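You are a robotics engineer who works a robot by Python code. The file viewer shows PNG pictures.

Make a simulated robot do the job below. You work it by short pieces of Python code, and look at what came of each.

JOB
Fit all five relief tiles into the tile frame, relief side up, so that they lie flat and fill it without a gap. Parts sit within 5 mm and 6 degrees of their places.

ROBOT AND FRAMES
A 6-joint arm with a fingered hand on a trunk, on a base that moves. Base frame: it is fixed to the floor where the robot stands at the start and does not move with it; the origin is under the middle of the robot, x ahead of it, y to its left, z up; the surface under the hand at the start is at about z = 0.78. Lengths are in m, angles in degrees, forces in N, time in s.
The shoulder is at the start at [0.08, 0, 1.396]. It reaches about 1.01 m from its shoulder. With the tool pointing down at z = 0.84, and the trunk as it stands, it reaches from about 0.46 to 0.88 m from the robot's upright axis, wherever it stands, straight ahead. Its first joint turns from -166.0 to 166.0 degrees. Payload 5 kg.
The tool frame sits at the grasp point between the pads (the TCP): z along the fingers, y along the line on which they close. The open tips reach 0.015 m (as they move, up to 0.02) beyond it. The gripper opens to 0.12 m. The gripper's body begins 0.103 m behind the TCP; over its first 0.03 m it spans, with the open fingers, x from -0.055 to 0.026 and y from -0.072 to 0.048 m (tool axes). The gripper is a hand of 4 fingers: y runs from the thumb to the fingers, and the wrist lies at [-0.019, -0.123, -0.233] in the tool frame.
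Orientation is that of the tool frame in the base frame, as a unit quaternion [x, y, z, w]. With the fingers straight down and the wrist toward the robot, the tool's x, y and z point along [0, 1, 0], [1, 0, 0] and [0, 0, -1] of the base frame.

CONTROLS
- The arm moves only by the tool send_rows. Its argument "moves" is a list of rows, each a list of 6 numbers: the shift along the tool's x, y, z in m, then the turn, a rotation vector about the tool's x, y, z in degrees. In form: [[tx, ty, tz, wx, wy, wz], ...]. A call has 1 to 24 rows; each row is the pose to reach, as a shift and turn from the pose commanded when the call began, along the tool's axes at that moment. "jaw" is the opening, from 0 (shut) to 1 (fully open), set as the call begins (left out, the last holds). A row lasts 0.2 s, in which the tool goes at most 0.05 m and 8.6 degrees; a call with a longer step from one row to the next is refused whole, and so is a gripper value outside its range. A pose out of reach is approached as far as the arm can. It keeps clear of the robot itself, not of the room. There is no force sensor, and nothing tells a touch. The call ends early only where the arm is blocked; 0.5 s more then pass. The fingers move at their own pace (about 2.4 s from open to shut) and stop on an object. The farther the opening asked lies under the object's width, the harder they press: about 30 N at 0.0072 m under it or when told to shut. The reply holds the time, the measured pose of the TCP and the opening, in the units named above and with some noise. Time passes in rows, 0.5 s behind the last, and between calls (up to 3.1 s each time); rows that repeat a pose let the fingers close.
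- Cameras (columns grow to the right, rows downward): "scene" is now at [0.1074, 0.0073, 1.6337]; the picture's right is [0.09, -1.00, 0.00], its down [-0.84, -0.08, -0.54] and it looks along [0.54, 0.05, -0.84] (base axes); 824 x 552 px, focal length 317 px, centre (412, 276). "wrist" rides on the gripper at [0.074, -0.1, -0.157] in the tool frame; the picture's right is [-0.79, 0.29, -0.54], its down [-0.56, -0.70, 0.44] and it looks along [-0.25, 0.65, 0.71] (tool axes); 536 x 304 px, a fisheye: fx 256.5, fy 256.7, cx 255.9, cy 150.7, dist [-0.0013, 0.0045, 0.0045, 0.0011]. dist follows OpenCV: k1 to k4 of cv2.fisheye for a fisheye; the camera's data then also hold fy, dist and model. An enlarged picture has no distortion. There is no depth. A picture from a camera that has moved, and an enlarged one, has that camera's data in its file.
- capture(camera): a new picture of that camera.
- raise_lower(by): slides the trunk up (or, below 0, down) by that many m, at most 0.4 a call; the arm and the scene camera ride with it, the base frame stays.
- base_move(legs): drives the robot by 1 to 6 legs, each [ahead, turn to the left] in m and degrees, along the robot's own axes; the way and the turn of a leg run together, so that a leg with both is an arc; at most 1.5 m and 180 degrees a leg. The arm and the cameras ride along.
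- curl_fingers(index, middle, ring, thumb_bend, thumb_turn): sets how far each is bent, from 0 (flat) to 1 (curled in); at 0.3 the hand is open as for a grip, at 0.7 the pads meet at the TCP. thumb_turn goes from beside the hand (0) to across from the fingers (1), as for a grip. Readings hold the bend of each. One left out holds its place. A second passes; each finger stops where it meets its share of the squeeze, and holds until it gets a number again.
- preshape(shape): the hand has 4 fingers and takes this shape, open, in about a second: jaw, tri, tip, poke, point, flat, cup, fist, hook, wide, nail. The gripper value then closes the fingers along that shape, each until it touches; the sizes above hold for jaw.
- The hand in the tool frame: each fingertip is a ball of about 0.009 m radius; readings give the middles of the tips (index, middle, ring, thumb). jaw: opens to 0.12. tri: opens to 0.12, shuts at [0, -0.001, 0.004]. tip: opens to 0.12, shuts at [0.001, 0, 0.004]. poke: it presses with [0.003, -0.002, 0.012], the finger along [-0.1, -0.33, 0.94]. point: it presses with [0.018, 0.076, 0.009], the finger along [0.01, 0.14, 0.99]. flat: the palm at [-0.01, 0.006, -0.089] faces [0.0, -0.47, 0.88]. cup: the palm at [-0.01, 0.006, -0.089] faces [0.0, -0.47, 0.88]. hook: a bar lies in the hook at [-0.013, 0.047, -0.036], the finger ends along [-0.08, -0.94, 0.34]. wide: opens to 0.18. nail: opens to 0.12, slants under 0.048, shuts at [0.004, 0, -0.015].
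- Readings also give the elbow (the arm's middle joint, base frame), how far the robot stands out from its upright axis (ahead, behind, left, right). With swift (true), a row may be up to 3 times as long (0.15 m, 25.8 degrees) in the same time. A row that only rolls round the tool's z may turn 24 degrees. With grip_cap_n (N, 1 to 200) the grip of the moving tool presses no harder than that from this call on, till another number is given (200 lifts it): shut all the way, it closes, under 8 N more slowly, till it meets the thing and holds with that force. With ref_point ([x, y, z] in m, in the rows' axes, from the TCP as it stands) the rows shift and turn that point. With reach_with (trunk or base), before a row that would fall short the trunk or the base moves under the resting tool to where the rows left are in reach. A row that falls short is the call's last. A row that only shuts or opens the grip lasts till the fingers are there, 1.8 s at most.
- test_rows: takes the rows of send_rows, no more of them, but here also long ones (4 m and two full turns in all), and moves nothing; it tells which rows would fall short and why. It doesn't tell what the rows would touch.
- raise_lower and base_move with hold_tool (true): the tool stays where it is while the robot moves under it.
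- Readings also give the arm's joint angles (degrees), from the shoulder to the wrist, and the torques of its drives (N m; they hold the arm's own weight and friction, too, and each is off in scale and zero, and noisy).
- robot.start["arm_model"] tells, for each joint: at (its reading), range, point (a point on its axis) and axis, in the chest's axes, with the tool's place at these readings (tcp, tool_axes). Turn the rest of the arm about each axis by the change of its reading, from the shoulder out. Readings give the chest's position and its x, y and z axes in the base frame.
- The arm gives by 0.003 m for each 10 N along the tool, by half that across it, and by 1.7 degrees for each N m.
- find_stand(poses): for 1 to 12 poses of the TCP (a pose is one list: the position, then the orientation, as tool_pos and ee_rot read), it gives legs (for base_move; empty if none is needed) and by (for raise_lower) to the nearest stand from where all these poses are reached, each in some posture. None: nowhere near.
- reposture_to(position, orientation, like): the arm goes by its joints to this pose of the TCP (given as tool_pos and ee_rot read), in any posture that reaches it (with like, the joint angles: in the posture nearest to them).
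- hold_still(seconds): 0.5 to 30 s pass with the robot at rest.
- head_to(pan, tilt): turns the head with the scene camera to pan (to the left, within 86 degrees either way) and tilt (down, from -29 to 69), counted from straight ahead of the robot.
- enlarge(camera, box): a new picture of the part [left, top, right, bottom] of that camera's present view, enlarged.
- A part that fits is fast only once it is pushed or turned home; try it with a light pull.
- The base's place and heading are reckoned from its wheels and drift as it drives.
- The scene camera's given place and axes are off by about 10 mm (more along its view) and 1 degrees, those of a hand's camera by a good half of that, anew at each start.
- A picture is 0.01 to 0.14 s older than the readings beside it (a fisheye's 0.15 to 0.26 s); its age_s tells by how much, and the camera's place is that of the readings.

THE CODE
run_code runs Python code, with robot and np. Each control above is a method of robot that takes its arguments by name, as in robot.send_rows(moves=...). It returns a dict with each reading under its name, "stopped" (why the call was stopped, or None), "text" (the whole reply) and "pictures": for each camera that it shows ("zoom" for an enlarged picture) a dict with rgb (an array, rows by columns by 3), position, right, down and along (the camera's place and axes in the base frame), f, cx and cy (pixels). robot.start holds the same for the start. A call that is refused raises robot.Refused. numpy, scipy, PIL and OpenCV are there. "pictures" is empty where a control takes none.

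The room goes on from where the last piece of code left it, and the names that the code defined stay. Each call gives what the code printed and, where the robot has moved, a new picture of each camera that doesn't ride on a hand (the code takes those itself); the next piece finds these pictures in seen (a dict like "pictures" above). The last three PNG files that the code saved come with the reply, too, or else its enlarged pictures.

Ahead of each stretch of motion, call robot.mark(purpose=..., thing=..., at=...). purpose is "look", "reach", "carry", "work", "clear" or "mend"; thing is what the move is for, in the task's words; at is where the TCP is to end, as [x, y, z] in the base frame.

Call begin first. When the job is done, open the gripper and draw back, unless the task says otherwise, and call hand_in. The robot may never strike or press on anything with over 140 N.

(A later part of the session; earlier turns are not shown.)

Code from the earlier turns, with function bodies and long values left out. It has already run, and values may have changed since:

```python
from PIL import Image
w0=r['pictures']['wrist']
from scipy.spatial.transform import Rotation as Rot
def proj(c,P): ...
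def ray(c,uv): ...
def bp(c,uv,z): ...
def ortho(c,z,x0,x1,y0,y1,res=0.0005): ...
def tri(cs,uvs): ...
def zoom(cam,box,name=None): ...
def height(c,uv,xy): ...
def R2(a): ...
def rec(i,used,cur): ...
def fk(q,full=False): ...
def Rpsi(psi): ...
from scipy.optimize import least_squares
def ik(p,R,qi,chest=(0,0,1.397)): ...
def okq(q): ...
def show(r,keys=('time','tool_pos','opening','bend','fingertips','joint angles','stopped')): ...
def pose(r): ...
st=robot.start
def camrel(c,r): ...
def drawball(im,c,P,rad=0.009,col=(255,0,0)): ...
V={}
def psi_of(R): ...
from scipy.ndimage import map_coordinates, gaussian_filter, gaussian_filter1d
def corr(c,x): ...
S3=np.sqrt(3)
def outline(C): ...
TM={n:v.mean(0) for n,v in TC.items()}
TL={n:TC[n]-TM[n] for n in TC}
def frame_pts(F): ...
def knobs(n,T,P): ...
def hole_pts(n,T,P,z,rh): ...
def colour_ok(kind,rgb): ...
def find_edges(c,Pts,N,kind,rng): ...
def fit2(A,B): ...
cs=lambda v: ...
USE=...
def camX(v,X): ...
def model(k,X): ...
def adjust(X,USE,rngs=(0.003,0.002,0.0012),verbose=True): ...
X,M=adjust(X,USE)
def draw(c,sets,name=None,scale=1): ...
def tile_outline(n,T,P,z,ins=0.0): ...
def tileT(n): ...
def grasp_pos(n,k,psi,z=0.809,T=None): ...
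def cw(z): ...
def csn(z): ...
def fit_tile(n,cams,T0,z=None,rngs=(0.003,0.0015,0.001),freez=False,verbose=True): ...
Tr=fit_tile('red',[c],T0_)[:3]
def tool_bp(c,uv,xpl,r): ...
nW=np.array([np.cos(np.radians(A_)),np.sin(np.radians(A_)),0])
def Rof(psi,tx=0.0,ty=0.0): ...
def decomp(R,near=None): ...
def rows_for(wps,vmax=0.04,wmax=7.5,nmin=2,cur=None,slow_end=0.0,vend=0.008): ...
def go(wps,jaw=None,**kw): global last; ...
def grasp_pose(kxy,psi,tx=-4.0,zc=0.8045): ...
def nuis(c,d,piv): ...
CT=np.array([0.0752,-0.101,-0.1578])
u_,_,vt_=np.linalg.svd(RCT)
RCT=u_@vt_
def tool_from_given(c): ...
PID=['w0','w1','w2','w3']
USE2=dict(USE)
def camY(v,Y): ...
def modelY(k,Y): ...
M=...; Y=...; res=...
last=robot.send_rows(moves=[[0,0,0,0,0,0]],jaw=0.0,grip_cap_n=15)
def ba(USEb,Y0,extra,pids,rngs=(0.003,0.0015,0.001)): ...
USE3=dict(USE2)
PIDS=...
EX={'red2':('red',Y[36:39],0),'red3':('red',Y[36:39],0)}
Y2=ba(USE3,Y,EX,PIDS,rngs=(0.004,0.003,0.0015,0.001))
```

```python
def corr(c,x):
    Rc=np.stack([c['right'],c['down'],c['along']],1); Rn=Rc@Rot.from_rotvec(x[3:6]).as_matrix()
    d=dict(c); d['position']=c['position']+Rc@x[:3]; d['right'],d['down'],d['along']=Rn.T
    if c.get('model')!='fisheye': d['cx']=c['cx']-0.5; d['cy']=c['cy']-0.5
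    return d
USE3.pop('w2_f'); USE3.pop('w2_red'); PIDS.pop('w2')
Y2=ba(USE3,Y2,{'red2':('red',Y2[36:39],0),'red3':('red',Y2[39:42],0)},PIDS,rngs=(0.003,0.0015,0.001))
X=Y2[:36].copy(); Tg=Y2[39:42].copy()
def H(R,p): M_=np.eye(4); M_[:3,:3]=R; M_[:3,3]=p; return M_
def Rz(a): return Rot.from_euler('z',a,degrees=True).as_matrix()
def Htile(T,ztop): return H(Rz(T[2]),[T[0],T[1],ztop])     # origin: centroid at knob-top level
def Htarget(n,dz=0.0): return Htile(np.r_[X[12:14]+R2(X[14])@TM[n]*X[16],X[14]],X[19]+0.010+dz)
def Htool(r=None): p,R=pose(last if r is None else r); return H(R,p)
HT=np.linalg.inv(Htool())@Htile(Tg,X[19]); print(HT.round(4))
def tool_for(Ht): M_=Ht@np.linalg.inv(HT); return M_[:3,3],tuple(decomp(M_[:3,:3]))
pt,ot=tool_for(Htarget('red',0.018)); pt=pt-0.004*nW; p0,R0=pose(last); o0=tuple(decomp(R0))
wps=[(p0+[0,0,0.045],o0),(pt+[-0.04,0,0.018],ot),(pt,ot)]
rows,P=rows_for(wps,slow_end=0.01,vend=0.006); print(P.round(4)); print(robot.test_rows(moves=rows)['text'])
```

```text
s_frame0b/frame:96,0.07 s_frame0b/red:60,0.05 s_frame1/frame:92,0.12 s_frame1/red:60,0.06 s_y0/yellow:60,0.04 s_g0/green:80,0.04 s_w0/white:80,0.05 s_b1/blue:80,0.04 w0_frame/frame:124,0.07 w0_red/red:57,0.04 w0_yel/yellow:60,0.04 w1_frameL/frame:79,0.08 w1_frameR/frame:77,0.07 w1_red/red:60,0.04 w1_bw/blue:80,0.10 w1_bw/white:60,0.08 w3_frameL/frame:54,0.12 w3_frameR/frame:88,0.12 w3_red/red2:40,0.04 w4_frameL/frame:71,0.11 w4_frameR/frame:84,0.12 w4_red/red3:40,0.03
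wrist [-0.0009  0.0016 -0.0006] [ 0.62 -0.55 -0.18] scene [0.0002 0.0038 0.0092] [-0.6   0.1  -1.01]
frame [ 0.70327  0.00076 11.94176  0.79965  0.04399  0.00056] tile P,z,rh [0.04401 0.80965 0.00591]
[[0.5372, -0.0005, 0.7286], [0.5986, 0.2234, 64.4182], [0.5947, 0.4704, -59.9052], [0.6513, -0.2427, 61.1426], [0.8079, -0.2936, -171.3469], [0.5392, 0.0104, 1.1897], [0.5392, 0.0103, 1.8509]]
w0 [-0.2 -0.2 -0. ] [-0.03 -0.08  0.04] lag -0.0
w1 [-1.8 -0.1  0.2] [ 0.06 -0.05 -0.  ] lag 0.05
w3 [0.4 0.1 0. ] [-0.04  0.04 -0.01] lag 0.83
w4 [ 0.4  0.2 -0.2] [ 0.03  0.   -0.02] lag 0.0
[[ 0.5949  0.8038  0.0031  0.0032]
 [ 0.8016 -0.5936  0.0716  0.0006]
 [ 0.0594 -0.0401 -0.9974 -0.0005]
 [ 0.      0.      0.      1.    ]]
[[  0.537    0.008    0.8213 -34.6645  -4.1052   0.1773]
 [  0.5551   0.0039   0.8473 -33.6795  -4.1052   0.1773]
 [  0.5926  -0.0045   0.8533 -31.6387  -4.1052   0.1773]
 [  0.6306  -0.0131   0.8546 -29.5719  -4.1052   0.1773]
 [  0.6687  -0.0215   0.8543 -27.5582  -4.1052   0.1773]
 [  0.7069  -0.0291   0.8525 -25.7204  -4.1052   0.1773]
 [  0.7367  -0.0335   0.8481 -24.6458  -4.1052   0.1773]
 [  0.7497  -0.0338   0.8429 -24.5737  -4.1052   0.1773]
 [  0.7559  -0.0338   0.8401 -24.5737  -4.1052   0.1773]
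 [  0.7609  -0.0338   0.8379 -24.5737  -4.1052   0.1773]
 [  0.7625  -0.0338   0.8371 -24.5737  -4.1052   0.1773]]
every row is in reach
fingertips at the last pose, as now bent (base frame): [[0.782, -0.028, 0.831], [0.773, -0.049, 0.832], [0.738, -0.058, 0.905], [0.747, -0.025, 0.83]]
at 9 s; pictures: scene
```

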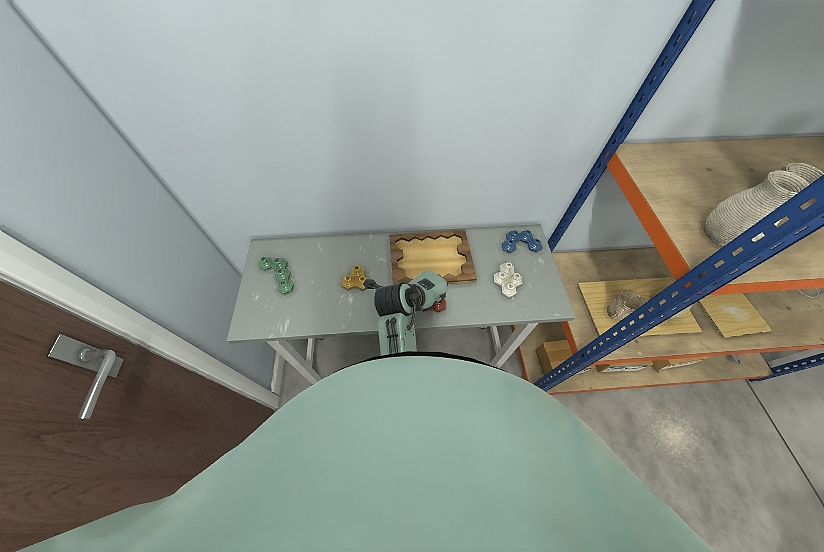

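```python
def go(wps,jaw=None,settle=1,**kw):
    global last
    extra={k:kw.pop(k) for k in ('grip_cap_n','reach_with') if k in kw}
    rows,P=rows_for(wps,**kw); rows=rows+[rows[-1]]*settle
    if jaw is not None: extra['jaw']=jaw
    last=robot.send_rows(moves=rows,**extra); show(last)
    p,R=pose(last); print('rows',len(rows),'err mm',((p-P[-1,:3])*1000).round(1),'ori',decomp(R).round(2)); return last
robot.mark(purpose='carry',thing='red relief tile',at=tool_for(Htarget('red'))[0].tolist())
go(wps,slow_end=0.01,vend=0.006)
V['w5_red']=zoom('wrist',[160,150,310,295],'a.png'); V['w5']=robot.capture(camera='wrist')['pictures']['wrist']
draw(cw(V['w5']),[(model('frame',X)[0],(0,255,255))],'b.png',2)
V['s_5']=zoom('scene',[400,205,480,275],'c.png');
```

```text
{'time': 11.8, 'tool_pos': [0.7637, -0.0326, 0.8355], 'opening': 0.0114, 'bend': [0.67, 0.69, 1.0, 0.65, 1.0], 'fingertips': [[0.0118, 0.0125, 0.0054], [-0.0111, 0.0126, 0.0052], [-0.0326, -0.0045, -0.0771], [0.0004, -0.017, 0.004]], 'joint angles': [-0.7, 25.2, 0.0, 73.9, -18.3, -62.2, 28.3], 'stopped': None}
psi -24.43 tooldown [ 0.0633 -0.0282 -0.9976]
rows 12 err mm [ 1.2  1.2 -1.6] ori [-24.43  -3.97   0.03]
at 12 s; pictures: scene, a.png, b.png, c.png
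```

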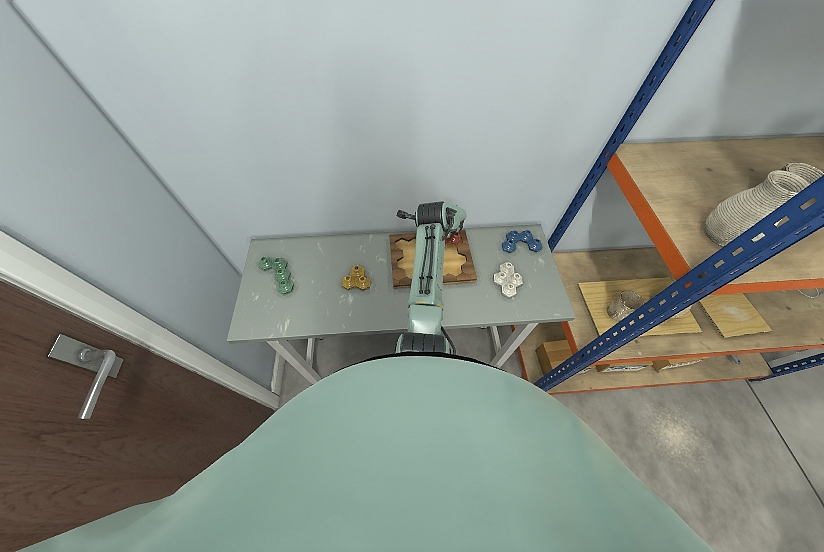

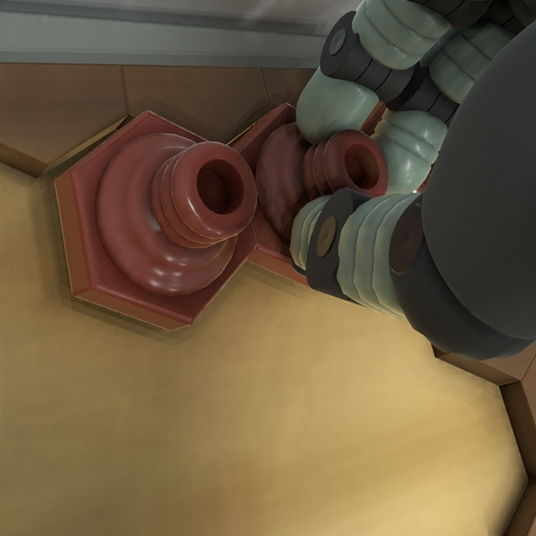

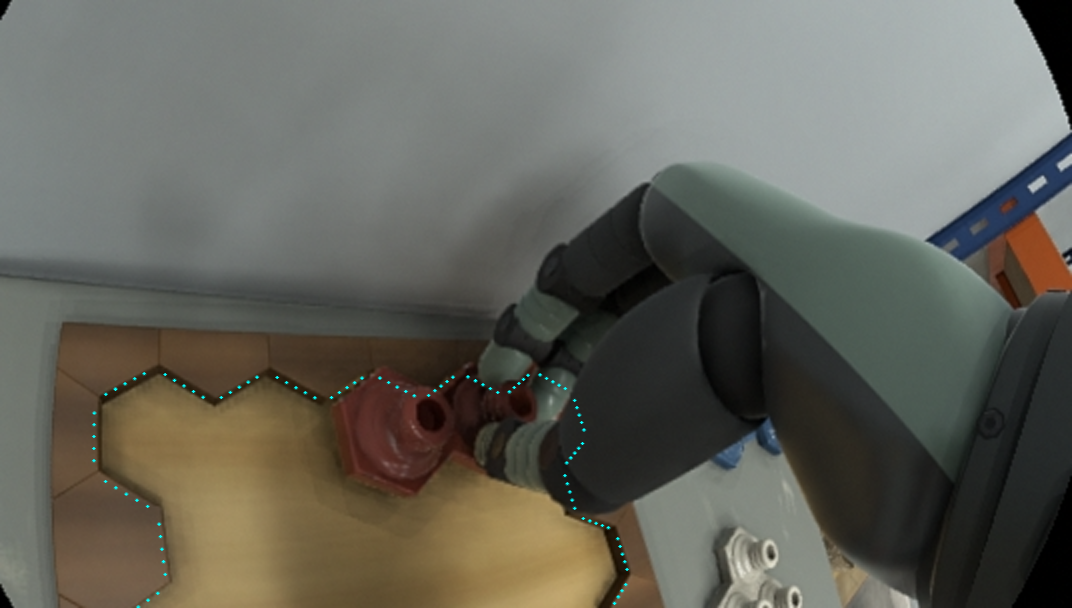

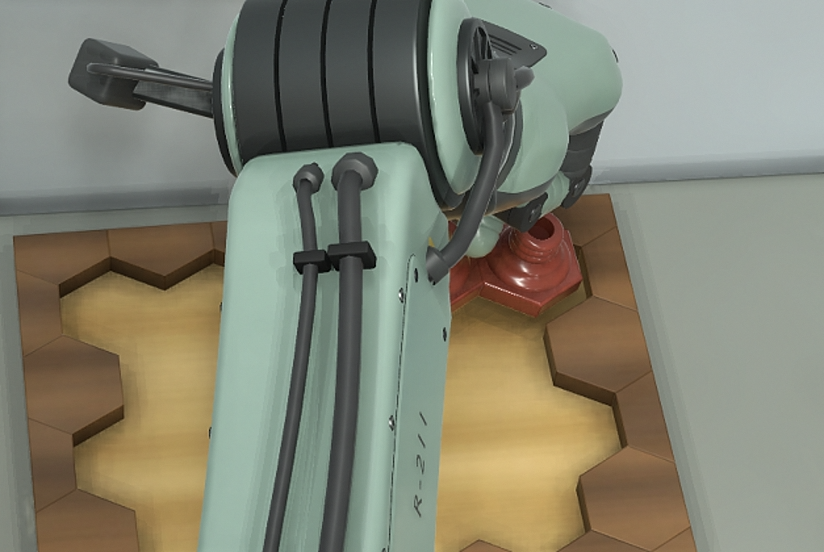

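```python
V['w5_frameL']=zoom('wrist',[20,160,170,304]); V['w5_frameR']=zoom('wrist',[265,225,345,304]); V['w5_wh']=zoom('wrist',[350,255,410,304]); V['w5_redz']=zoom('wrist',[160,170,280,255],'a.png')
USE3.update({'w5_frameL':['frame'],'w5_frameR':['frame'],'w5_wh':['white'],'s_5':['frame']}); PIDS['w5']=(0.0004,0.001,None)
Y2=ba(USE3,Y2,{'red2':('red',Y2[36:39],0),'red3':('red',Y2[39:42],0)},PIDS,rngs=(0.003,0.0015,0.001))
X=Y2[:36].copy(); Tg=Y2[39:42].copy()
def locate(zs,tiles=(),rngs=(0.003,0.0015,0.001),sig=(0.001,0.002),base=None,verbose=True):
    """pose error of one wrist (or scene) stop, from frame edges and known tiles"""
    base=cw if base is None else base
    piv=tool_from_given(zs[0])[0] if base is cw else np.array([0.7,0,0.8]); d=np.zeros(6)
    feats=[('frame',frame_pts(X[12:18]))]+[(n,hole_pts(n,T,X[18],z,X[20])) for n,T,z in tiles]
    for rng in rngs:
        M=[(z,f[0],find_edges(nuis(base(z),d,piv),*f,k,rng)) for z in zs for k,f in feats]; M=[m for m in M if len(m[2])>2]
        def res(x): return np.concatenate([((proj(nuis(base(z),x,piv),P_[E[:,0].astype(int)])-E[:,1:3])*E[:,3:5]).sum(1)/E[:,5]/0.0003 for z,P_,E in M]+[x[:3]/sig[0],x[3:]/sig[1]])
        s=least_squares(res,d,x_scale=0.001,loss='cauchy'); d=s.x
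    if verbose: print('locate',(d[:3]*1000).round(2),np.degrees(d[3:]).round(2),'n',[len(m[2]) for m in M],'med %.2f'%(np.median(np.abs(s.fun))*0.3))
    return (lambda z: nuis(base(z),d,piv)),d
L5,d5=locate([V['w5_frameL'],V['w5_frameR']])
L4,d4=locate([V['w4_frameL'],V['w4_frameR']])
# tile features on the table for reference
th2=np.linspace(0,2*np.pi,48,endpoint=False); C2=np.c_[np.cos(th2),np.sin(th2)]
def circ(n,r_,z): k=TL[n]*X[18]; p=(k[:,None]+C2[None]*r_).reshape(-1,2); return np.c_[p,np.full(len(p),z)]
def app(M_,P_): return P_@M_[:3,:3].T+M_[:3,3]
Hg=Htile(Tg,X[19])
draw(L4(V['w4_red']),[(app(Hg,circ('red',0.0185,-0.020)),(0,255,255)),(app(Hg,tile_outline('red',[0,0,0],X[18],-0.030,0.0005)),(255,255,0)),(app(Hg,tile_outline('red',[0,0,0],X[18],-0.021,0.0005)),(0,255,0))],None,3)
Image.fromarray(draw(L4(V['w4_red']),[(app(Hg,circ('red',0.0185,-0.020)),(0,255,255)),(app(Hg,tile_outline('red',[0,0,0],X[18],-0.030,0.0005)),(255,255,0)),(app(Hg,tile_outline('red',[0,0,0],X[18],-0.021,0.0005)),(0,255,0))],None,3)[270:1050,100:1250]).save('b.png')
```

```text
s_frame0b/frame:96,0.09 s_frame0b/red:60,0.05 s_frame1/frame:92,0.10 s_frame1/red:60,0.06 s_y0/yellow:60,0.04 s_g0/green:80,0.04 s_w0/white:80,0.06 s_b1/blue:80,0.05 w0_frame/frame:125,0.08 w0_red/red:57,0.04 w0_yel/yellow:60,0.03 w1_frameL/frame:79,0.08 w1_frameR/frame:77,0.06 w1_red/red:60,0.04 w1_bw/blue:80,0.10 w1_bw/white:60,0.08 w3_frameL/frame:54,0.12 w3_frameR/frame:88,0.12 w3_red/red2:40,0.03 w4_frameL/frame:71,0.11 w4_frameR/frame:84,0.12 w4_red/red3:40,0.03 w5_frameL/frame:25,0.15 w5_frameR/frame:13,0.09 w5_wh/white:60,0.04 s_5/frame:79,0.08
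wrist [-0.001   0.0009 -0.0023] [ 0.37 -0.36  0.12] scene [-0.0037  0.0034  0.0053] [-0.58  0.34 -0.63]
frame [ 0.70371 -0.00015 11.49486  0.80006  0.0442   0.00053] tile P,z,rh [0.04419 0.81014 0.00593]
[[0.5369, -0.0001, 0.2758], [0.6003, 0.2242, 63.9687], [0.5984, 0.4722, -60.3567], [0.6496, -0.2441, 60.6631], [0.8064, -0.2964, -171.8003], [0.5389, 0.0108, 0.7476], [0.539, 0.0108, 1.4075]]
w0 [-0.  -0.3  0.4] [-0.02 -0.13  0.02] lag -0.0
w1 [-1.5 -0.4  0.2] [ 0.06 -0.06 -0.  ] lag 0.05
w3 [1.  0.2 0. ] [-0.06  0.04 -0.01] lag 0.76
w4 [ 1.   0.2 -0.4] [ 0.01  0.01 -0.03] lag -0.0
w5 [-0.5  0.1 -0.1] [0.03 0.01 0.02] lag 0.0
locate [-0.62 -0.5   0.3 ] [ 0.73 -0.02  0.33] n [25, 13] med 0.05
locate [ 1.1   0.24 -0.52] [-0.   -0.01 -0.04] n [71, 84] med 0.11
at 12 s; pictures: a.png, b.png
```

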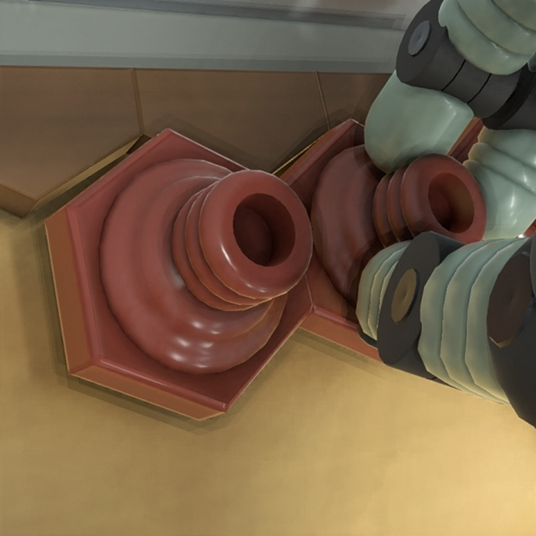

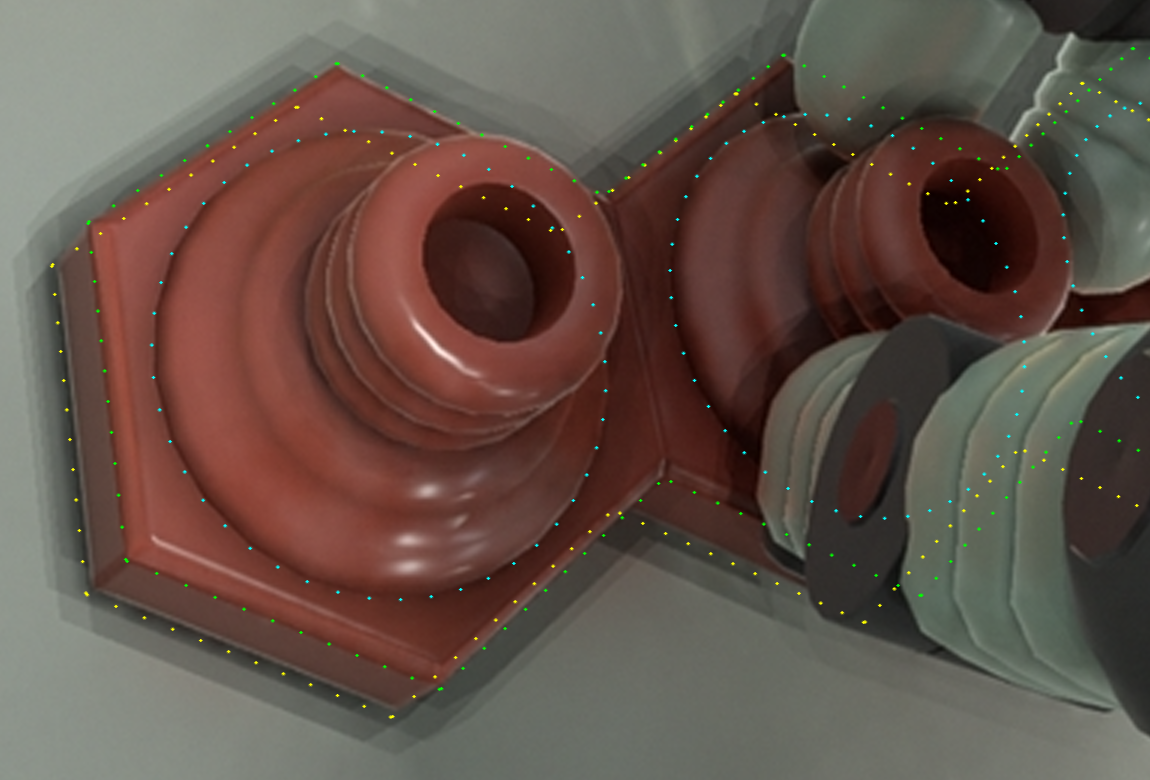

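```python
_cok=colour_ok
def colour_ok(kind,rgb):
    r_,g,b=rgb[...,0],rgb[...,1],rgb[...,2]
    if kind=='frame': return (r_>1.08*g)&(r_<1.7*g)&(g>1.0*b)&(r_>35)&(g<150)
    return _cok(kind,rgb)
INS=0.0008
def tile_feats(n):
    P=X[18]; F={}
    F['hole']=hole_pts(n,[0,0,0],P,0.0,X[20])
    E=outline(TL[n]); tt=np.linspace(-0.2,0.2,7)
    p=np.array([(m+t*np.array([-k[1],k[0]]))*P-k*INS for m,k in E for t in tt]); N=np.array([[*k,0] for m,k in E for t in tt])
    F['side']=(p,N); return F
def sil_points(n,Ht,c):
    p,N=tile_feats(n)['side']; Nw=N@Ht[:3,:3].T
    top=np.c_[p,np.full(len(p),-0.0212)]; bot=np.c_[p,np.full(len(p),-0.030)]
    v=c['position']-app(Ht,top); vis=(v*Nw).sum(1)>0
    return np.where(vis[:,None],bot,top),N
def occluded(n,Ht,c,Pl):
    """hidden by the tile's own knobs, domes or plate"""
    o=app(np.linalg.inv(Ht),c['position'][None])[0]; k=TL[n]*X[18]; out=np.zeros(len(Pl),bool)
    for z,rad in [(-0.001,.012),(-0.005,.012),(-0.009,.012),(-0.012,.013),(-0.015,.017),(-0.018,.0195),(-0.024,.0205)]:
        t=(z-Pl[:,2])/(o[2]-Pl[:,2]); q=Pl[:,:2]+t[:,None]*(o[:2]-Pl[:,:2])
        out|=(t>0.002)&(np.linalg.norm(q[:,None]-k[None],axis=2).min(1)<rad)
    return out
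def find_sil(c,Pts,N,up,kind,rng):
    img=c['rgb'].astype(float); Hh,W_=img.shape[:2]; uv=proj(c,Pts); T_=np.cross(N,up)
    t=proj(c,Pts+T_*1e-4)-uv; t/=np.linalg.norm(t,axis=1,keepdims=True); n=np.c_[-t[:,1],t[:,0]]
    dn=((proj(c,Pts+N*1e-4)-uv)*n).sum(1)/1e-4; n*=np.sign(dn)[:,None]; sc=np.abs(dn); out=[]
    for i in range(len(Pts)):
        R_=max(2.0,rng*sc[i]); m=R_+5
        if not(m<uv[i,0]<W_-m-1 and m<uv[i,1]<Hh-m-1): continue
        s_=np.arange(-R_-2,R_+2.01,0.25); q=uv[i]+s_[:,None]*n[i]
        pr=np.mean([np.stack([map_coordinates(img[...,k],[q[:,1]+o*t[i,1],q[:,0]+o*t[i,0]],order=1) for k in range(3)],1) for o in (-2,-1,0,1,2)],0)
        lg=np.log(pr+8); ch=lg-lg.mean(1,keepdims=True); f=np.c_[ch*2.0,lg.mean(1)*(1.0 if kind=='white' else 0.5)]
        g=np.linalg.norm(gaussian_filter1d(f,4,order=1,axis=0,mode='nearest'),axis=1)*4; g[:8]=0; g[-8:]=0; j=int(g.argmax())
        if g[j]<0.03 or j<=8 or j>=len(g)-9: continue
        e=uv[i]+s_[j]*n[i]; i_=e-n[i]*max(2.5,0.0008*sc[i]); ci=img[int(round(i_[1])),int(round(i_[0]))]; r_,g_,b_=ci
        ok={'red':r_>1.25*g_,'yellow':r_>1.3*b_ and r_>g_,'green':g_>1.2*r_,'blue':b_>1.15*r_,'white':r_>90 and r_>0.97*g_ and r_<1.5*b_}[kind]
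        if ok: out.append((i,*e,*n[i],sc[i]))
    return np.array(out).reshape(-1,6)
def dH(Ht,x): return Ht@H(Rot.from_rotvec(x[3:]).as_matrix(),x[:3])
def fit6(n,cams,Ht,rngs=(0.002,0.0012,0.0008,0.0008),names=None):
    hp,hn=tile_feats(n)['hole']
    for rng in rngs:
        M=[]
        for c in cams:
            cc=dict(c); cc['up']=Ht[:3,2]
            E=find_edges(cc,app(Ht,hp),hn@Ht[:3,:3].T,n,rng)
            if len(E):
                cnt=np.bincount(E[:,0].astype(int)//20,minlength=4); E=E[cnt[E[:,0].astype(int)//20]>=8]
            if len(E): M.append((c,hp,E,1.0))
            sp,sn=sil_points(n,Ht,c); keep=~occluded(n,Ht,c,sp); sp=sp[keep]; sn=sn[keep]
            E=find_sil(c,app(Ht,sp),sn@Ht[:3,:3].T,Ht[:3,2],n,rng)
            if len(E): M.append((c,sp,E,0.7))
        def res(x):
            Hn=dH(Ht,x)
            return np.concatenate([w*((proj(c,app(Hn,P_[E[:,0].astype(int)]))-E[:,1:3])*E[:,3:5]).sum(1)/E[:,5]/0.0002 for c,P_,E,w in M]+[x[:3]/0.01,x[3:]/0.2])
        s=least_squares(res,np.zeros(6),x_scale=[1e-3]*3+[0.02]*3,loss='cauchy'); Ht=dH(Ht,s.x)
    print('fit6 n',[len(m[2]) for m in M],'med mm %.2f'%(np.median(np.abs(s.fun))*0.2))
    if names:
        for c,nm in zip(cams,names):
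            sp,sn=sil_points(n,Ht,c); sp=sp[~occluded(n,Ht,c,sp)]
            draw(c,[(app(Ht,hp),(0,255,255)),(app(Ht,sp),(255,255,0)),(app(Ht,circ(n,0.0183,-0.020)),(0,255,0)),(frame_pts(X[12:18])[0],(255,0,255))],nm,1.7 if c['rgb'].shape[1]<600 else 1.2)
    return Ht
def rel(n,Ht):
    D=np.linalg.inv(Htarget(n))@Ht; e=Rot.from_matrix(D[:3,:3]).as_rotvec(degrees=True)
    k=np.c_[TL[n]*X[18],np.full(len(TL[n]),-0.03)]
    print(n,'vs place: rot(x,y,z) deg',e.round(2),'cell bottoms (far,left,up) mm',((app(D,k)-k)*1000).round(1).tolist())
def pnp(n,Ht,items):
    def res(x): return np.concatenate([(proj(c,app(dH(Ht,x),np.array([P_])))[0]-u) for c,P_,u in items]+[x[:3]/0.02,x[3:]/0.5])
    s=least_squares(res,np.zeros(6),x_scale=[1e-3]*3+[0.02]*3); print('pnp res',np.abs(s.fun).max().round(1)); return dH(Ht,s.x)
L5,d5=locate([V['w5_frameL'],V['w5_frameR']],tiles=[])
LS,ds=locate([V['s_5']],base=csn,sig=(0.0005,0.0005))
HT=np.linalg.inv(Htool({'tool_pos':[0.537,0.008,0.8091],'ee_rot':Rot.from_matrix(Rof(-34.66,-4.1,0.18)).as_quat()}))@Htile(Tg,X[19])
Hh=Htool()@HT; c=L5(V['w5_redz']); cs5=LS(V['s_5']); k=TL['red']*X[18]; rv=(X[18]/2-INS)*2/S3
vx=lambda j,a,z: [k[j][0]+rv*np.cos(np.radians(a)),k[j][1]+rv*np.sin(np.radians(a)),z]
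Hh=pnp('red',Hh,[(c,[*k[0],0],(264,230)),(c,[*k[1],0],(451,202)),(c,vx(0,60,-0.03),(45,224)),(c,vx(0,120,-0.03),(69,374)),(c,vx(0,180,-0.03),(200,420)),(c,vx(0,0,-0.021),(168,129)),(cs5,[*k[2],0],(540,229)),(cs5,vx(2,180,-0.03),(535,318))])
rel('red',Hh)
Hh=fit6('red',[c,cs5],Hh,names=['a.png','b.png']); rel('red',Hh)
```

```text
locate [-0.62 -0.5   0.3 ] [ 0.73 -0.02  0.33] n [25, 13] med 0.05
locate [ 0.2   0.04 -0.22] [ 0.01 -0.   -0.01] n [79] med 0.08
pnp res 1.5
red vs place: rot(x,y,z) deg [ 7.67 -4.44  5.45] cell bottoms (far,left,up) mm [[-6.9, 3.8, 22.1], [-2.5, 4.4, 16.4], [1.9, 5.0, 10.7]]
fit6 n [39, 43, 13, 21] med mm 0.09
red vs place: rot(x,y,z) deg [ 7.71 -5.06  5.45] cell bottoms (far,left,up) mm [[-6.7, 4.3, 22.8], [-2.3, 4.9, 17.1], [2.2, 5.5, 11.3]]
at 12 s; pictures: a.png, b.png
```

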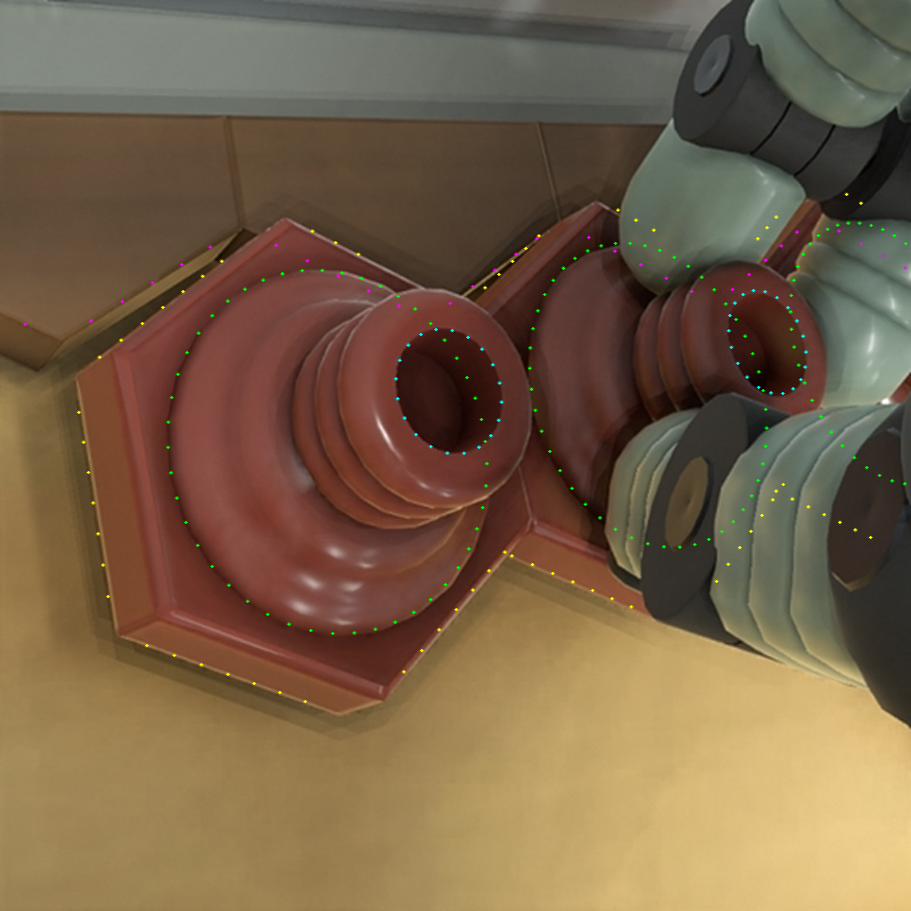

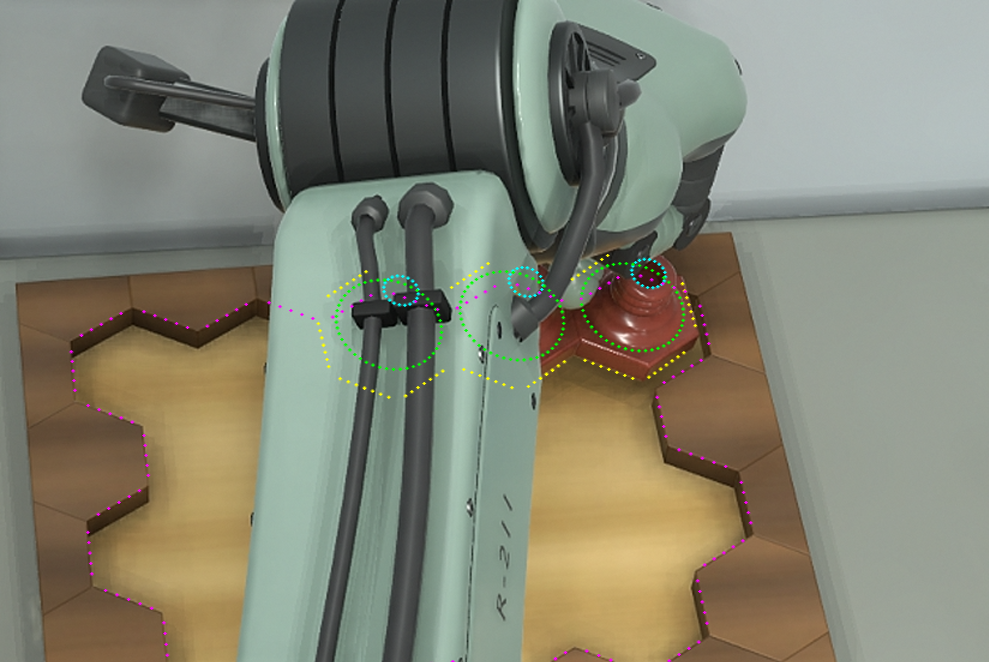

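```python
def floor_edges(c,rng):
    Pt,N=frame_pts(X[12:18]); vis=((c['position']-Pt)*N).sum(1)<0; P_=Pt.copy(); P_[vis,2]-=0.010
    img=c['rgb'].astype(float); Hh_,W_=img.shape[:2]; uv=proj(c,P_); T_=np.cross(N,[0,0,1.])
    t=proj(c,P_+T_*1e-4)-uv; t/=np.linalg.norm(t,axis=1,keepdims=True); n=np.c_[-t[:,1],t[:,0]]
    dn=((proj(c,P_+N*1e-4)-uv)*n).sum(1)/1e-4; n*=np.sign(dn)[:,None]; sc=np.abs(dn); out=[]
    for i in range(len(P_)):
        if (P_[i]-c['position'])@c['along']<0.02: continue
        R_=max(2.0,rng*sc[i]); m=R_+6
        if not(m<uv[i,0]<W_-m-1 and m<uv[i,1]<Hh_-m-1): continue
        s_=np.arange(-R_-2,R_+2.01,0.25); q=uv[i]+s_[:,None]*n[i]
        L=np.mean([map_coordinates(img[...,1],[q[:,1]+o*t[i,1],q[:,0]+o*t[i,0]],order=1) for o in (-1,0,1)],0)
        g=-gaussian_filter1d(L,3,order=1,mode='nearest')*4; g[:8]=0; g[-8:]=0; j=int(g.argmax())
        if g[j]<3 or j<=8 or j>=len(g)-9: continue
        e=uv[i]+(s_[j]+0.125*(g[j-1]-g[j+1])/(g[j-1]-2*g[j]+g[j+1]+1e-12))*n[i]
        ci=img[tuple(np.round(e-4*n[i])[::-1].astype(int))]; co=img[tuple(np.round(e+3*n[i])[::-1].astype(int))]
        if ci[0]>1.3*ci[2] and ci[0]<1.45*ci[1] and ci[0]>1.05*ci[1] and co[0]>1.1*co[2] and co[0]>1.05*co[1] and co[0]<1.8*co[1]: out.append((i,*e,*n[i],sc[i]))
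    return P_,np.array(out).reshape(-1,6)
def locate(zs,tiles=(),rngs=(0.003,0.0015,0.001),sig=(0.001,0.001),base=None,verbose=True):
    base=cw if base is None else base
    piv=tool_from_given(zs[0])[0] if base is cw else np.array([0.7,0,0.8]); d=np.zeros(6)
    feats=[('frame',frame_pts(X[12:18]))]+[(n,hole_pts(n,T,X[18],z,X[20])) for n,T,z in tiles]
    for rng in rngs:
        M=[(z,f[0],find_edges(nuis(base(z),d,piv),*f,k,rng)) for z in zs for k,f in feats]+[(z,*floor_edges(nuis(base(z),d,piv),rng)) for z in zs]
        M=[m for m in M if len(m[2])>2]
        def res(x): return np.concatenate([((proj(nuis(base(z),x,piv),P_[E[:,0].astype(int)])-E[:,1:3])*E[:,3:5]).sum(1)/E[:,5]/0.0003 for z,P_,E in M])
        def full(x):
            r_=res(x); return np.r_[np.sign(r_)*np.sqrt(np.log1p(r_**2)),x[:3]/sig[0],x[3:]/sig[1]]
        s=least_squares(full,d,x_scale=0.001); d=s.x
    if verbose: print('locate',(d[:3]*1000).round(2),np.degrees(d[3:]).round(2),'n',[len(m[2]) for m in M],'med %.2f'%(np.median(np.abs(res(d)))*0.3))
    return (lambda z: nuis(base(z),d,piv)),d
ontable=lambda *ns:[(n,tileT(n),X[19]) for n in ns]
L5,d5=locate([V['w5_frameL'],V['w5_frameR'],V['w5_red'],V['w5_wh']],tiles=ontable('white'))
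L5b,d5=locate([V['w5_frameL'],V['w5_frameR'],V['w5_red']])
c=L5(V['w5_redz']); Hh=fit6('red',[c,cs5],Hh); rel('red',Hh)
Hb=fit6('red',[L5b(V['w5_redz'])],Hh); rel('red',Hb)
draw(L5(V['w5_frameL']),[(frame_pts(X[12:18])[0],(0,255,255))],'a.png',1.6);
HT=np.linalg.inv(Htool())@Hh; print(tool_for(Htarget('red')))
```

```text
locate [-0.31  0.07 -0.36] [-0.02  0.03 -0.01] n [25, 13, 7, 60, 43, 16, 15] med 0.05
locate [-0.31  0.05 -0.37] [ 0.   -0.01  0.01] n [25, 13, 7, 43, 16, 15] med 0.07
fit6 n [39, 43, 13, 24] med mm 0.10
red vs place: rot(x,y,z) deg [ 6.69 -4.92  5.11] cell bottoms (far,left,up) mm [[-5.9, 4.1, 21.0], [-1.7, 4.6, 16.0], [2.4, 5.0, 11.0]]
fit6 n [39, 43] med mm 0.06
red vs place: rot(x,y,z) deg [ 7.04 -4.84  4.82] cell bottoms (far,left,up) mm [[-5.9, 4.1, 20.9], [-2.0, 4.6, 15.7], [2.0, 5.1, 10.4]]
(array([ 0.76787718, -0.03267353,  0.81994612]), (np.float64(-29.260215395892054), np.float64(-4.255572427681654), np.float64(-8.275715400352423)))
at 12 s; pictures: a.png
```

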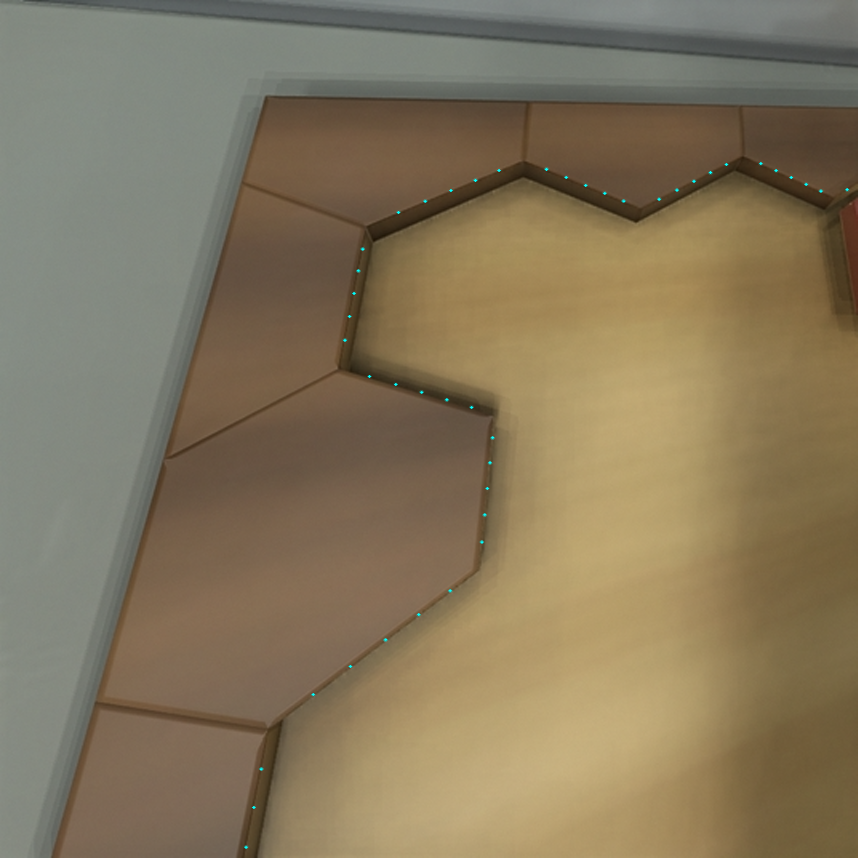

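```python
def snapW(tag,boxes):
    out=[]
    for i,b in enumerate(boxes): V['%s_%d'%(tag,i)]=z=zoom('wrist',b); out.append(z)
    return out
pt,ot=tool_for(Htarget('red',0.014))
go([(pt,ot)],wmax=5,nmin=3)
zs=snapW('w6',[[160,165,285,260],[10,150,170,304],[265,215,355,304]]); s6=zoom('scene',[400,205,480,275])
L,d=locate(zs); LS,ds=locate([s6],base=csn,sig=(0.0005,0.0005))
Hh=fit6('red',[L(zs[0]),LS(s6)],Htool()@HT,names=['a.png','b.png']); rel('red',Hh)
```

```text
{'time': 13.1, 'tool_pos': [0.7686, -0.0336, 0.832], 'opening': 0.0115, 'bend': [0.67, 0.69, 1.0, 0.65, 1.0], 'fingertips': [[0.0118, 0.0125, 0.0054], [-0.0111, 0.0126, 0.0052], [-0.0326, -0.0045, -0.0771], [0.0004, -0.017, 0.004]], 'joint angles': [-4.7, 29.1, 0.0, 67.0, -30.2, -66.1, 36.1], 'stopped': None}
psi -28.93 tooldown [-0.0017 -0.1627 -0.9867]
rows 5 err mm [ 0.7 -0.9 -1.9] ori [-29.26  -4.49  -8.22]
locate [ 1.13 -0.07  0.01] [-0.01 -0.02  0.01] n [6, 27, 16, 5, 33, 19] med 0.09
locate [-0.07  0.01 -0.09] [ 0. -0.  0.] n [41, 42] med 0.07
fit6 n [40, 42, 35, 36] med mm 0.09
red vs place: rot(x,y,z) deg [ 0.19 -0.09  0.19] cell bottoms (far,left,up) mm [[0.9, 0.3, 13.5], [1.1, 0.3, 13.4], [1.2, 0.3, 13.2]]
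at 13 s; pictures: scene, a.png, b.png
```

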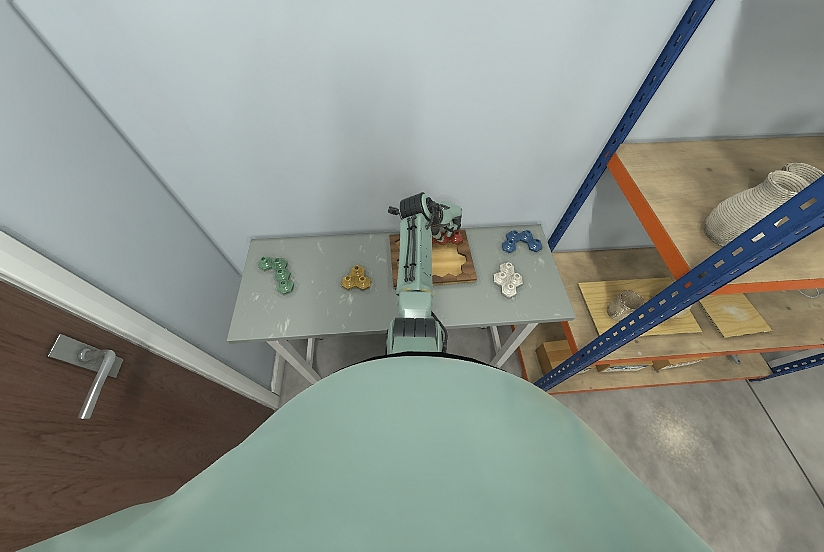

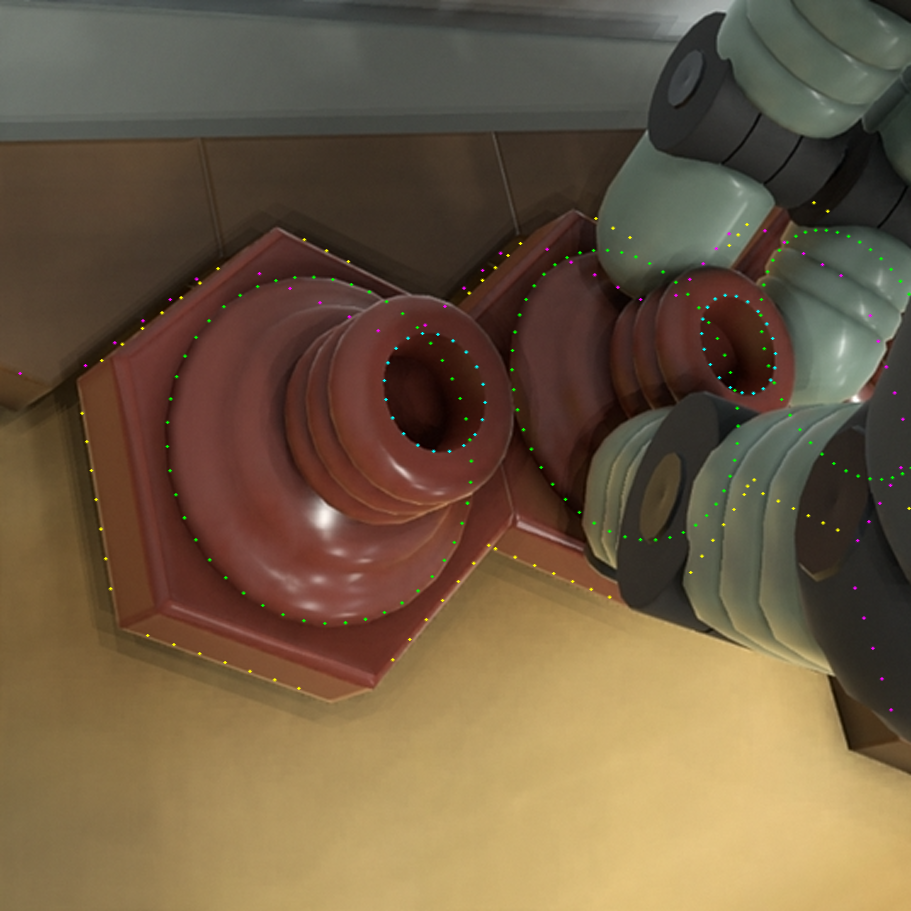

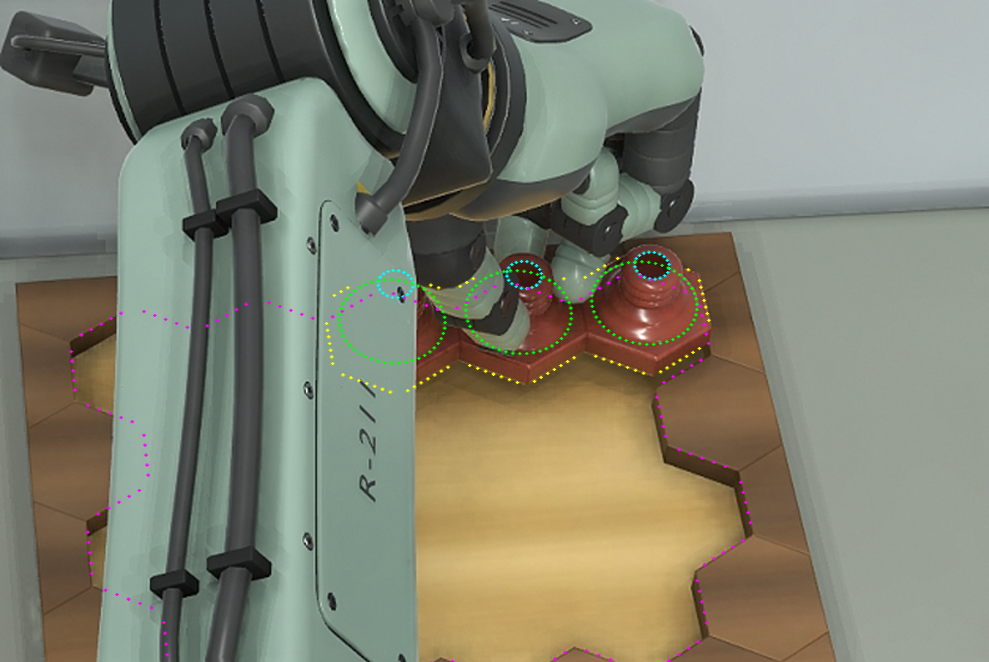

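```python
HT=np.linalg.inv(Htool())@Hh
p1,o1=tool_for(Htarget('red',0.011)); p2,o2=tool_for(Htarget('red',0.0))
go([(p1,o1),(p1-[0,0,0.002],o1),(p2,o2)],vmax=0.004)
zs=snapW('w7',[[160,165,285,260],[10,150,170,304],[265,215,355,304]]); s6=zoom('scene',[400,205,480,275])
L,d=locate(zs); LS,ds=locate([s6],base=csn,sig=(0.0005,0.0005))
Hh=fit6('red',[L(zs[0]),LS(s6)],Htool()@HT,names=['a.png','b.png']); rel('red',Hh)
```

```text
{'time': 14.4, 'tool_pos': [0.7669, -0.0336, 0.8213], 'opening': 0.0119, 'bend': [0.67, 0.69, 1.0, 0.65, 1.0], 'fingertips': [[0.0115, 0.0139, 0.0048], [-0.0111, 0.0126, 0.0052], [-0.0335, -0.0045, -0.0781], [0.0008, -0.0169, 0.0028]], 'joint angles': [-4.7, 29.0, 0.0, 65.1, -30.7, -64.2, 37.2], 'stopped': None}
psi -28.78 tooldown [-0.0015 -0.1627 -0.9867]
rows 6 err mm [-0.7  0.4  2.7] ori [-29.1   -4.48  -8.23]
locate [ 1.36  0.13 -0.28] [ 0.01 -0.01  0.03] n [15, 29, 12, 38, 16] med 0.07
locate [ 0.08  0.04 -0.13] [0.   0.   0.01] n [48, 42] med 0.06
fit6 n [38, 44, 36, 35] med mm 0.09
red vs place: rot(x,y,z) deg [-0.12 -1.03 -1.17] cell bottoms (far,left,up) mm [[1.4, -0.1, 2.1], [0.5, -0.1, 2.2], [-0.4, -0.1, 2.2]]
at 14 s; pictures: scene, a.png, b.png
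```

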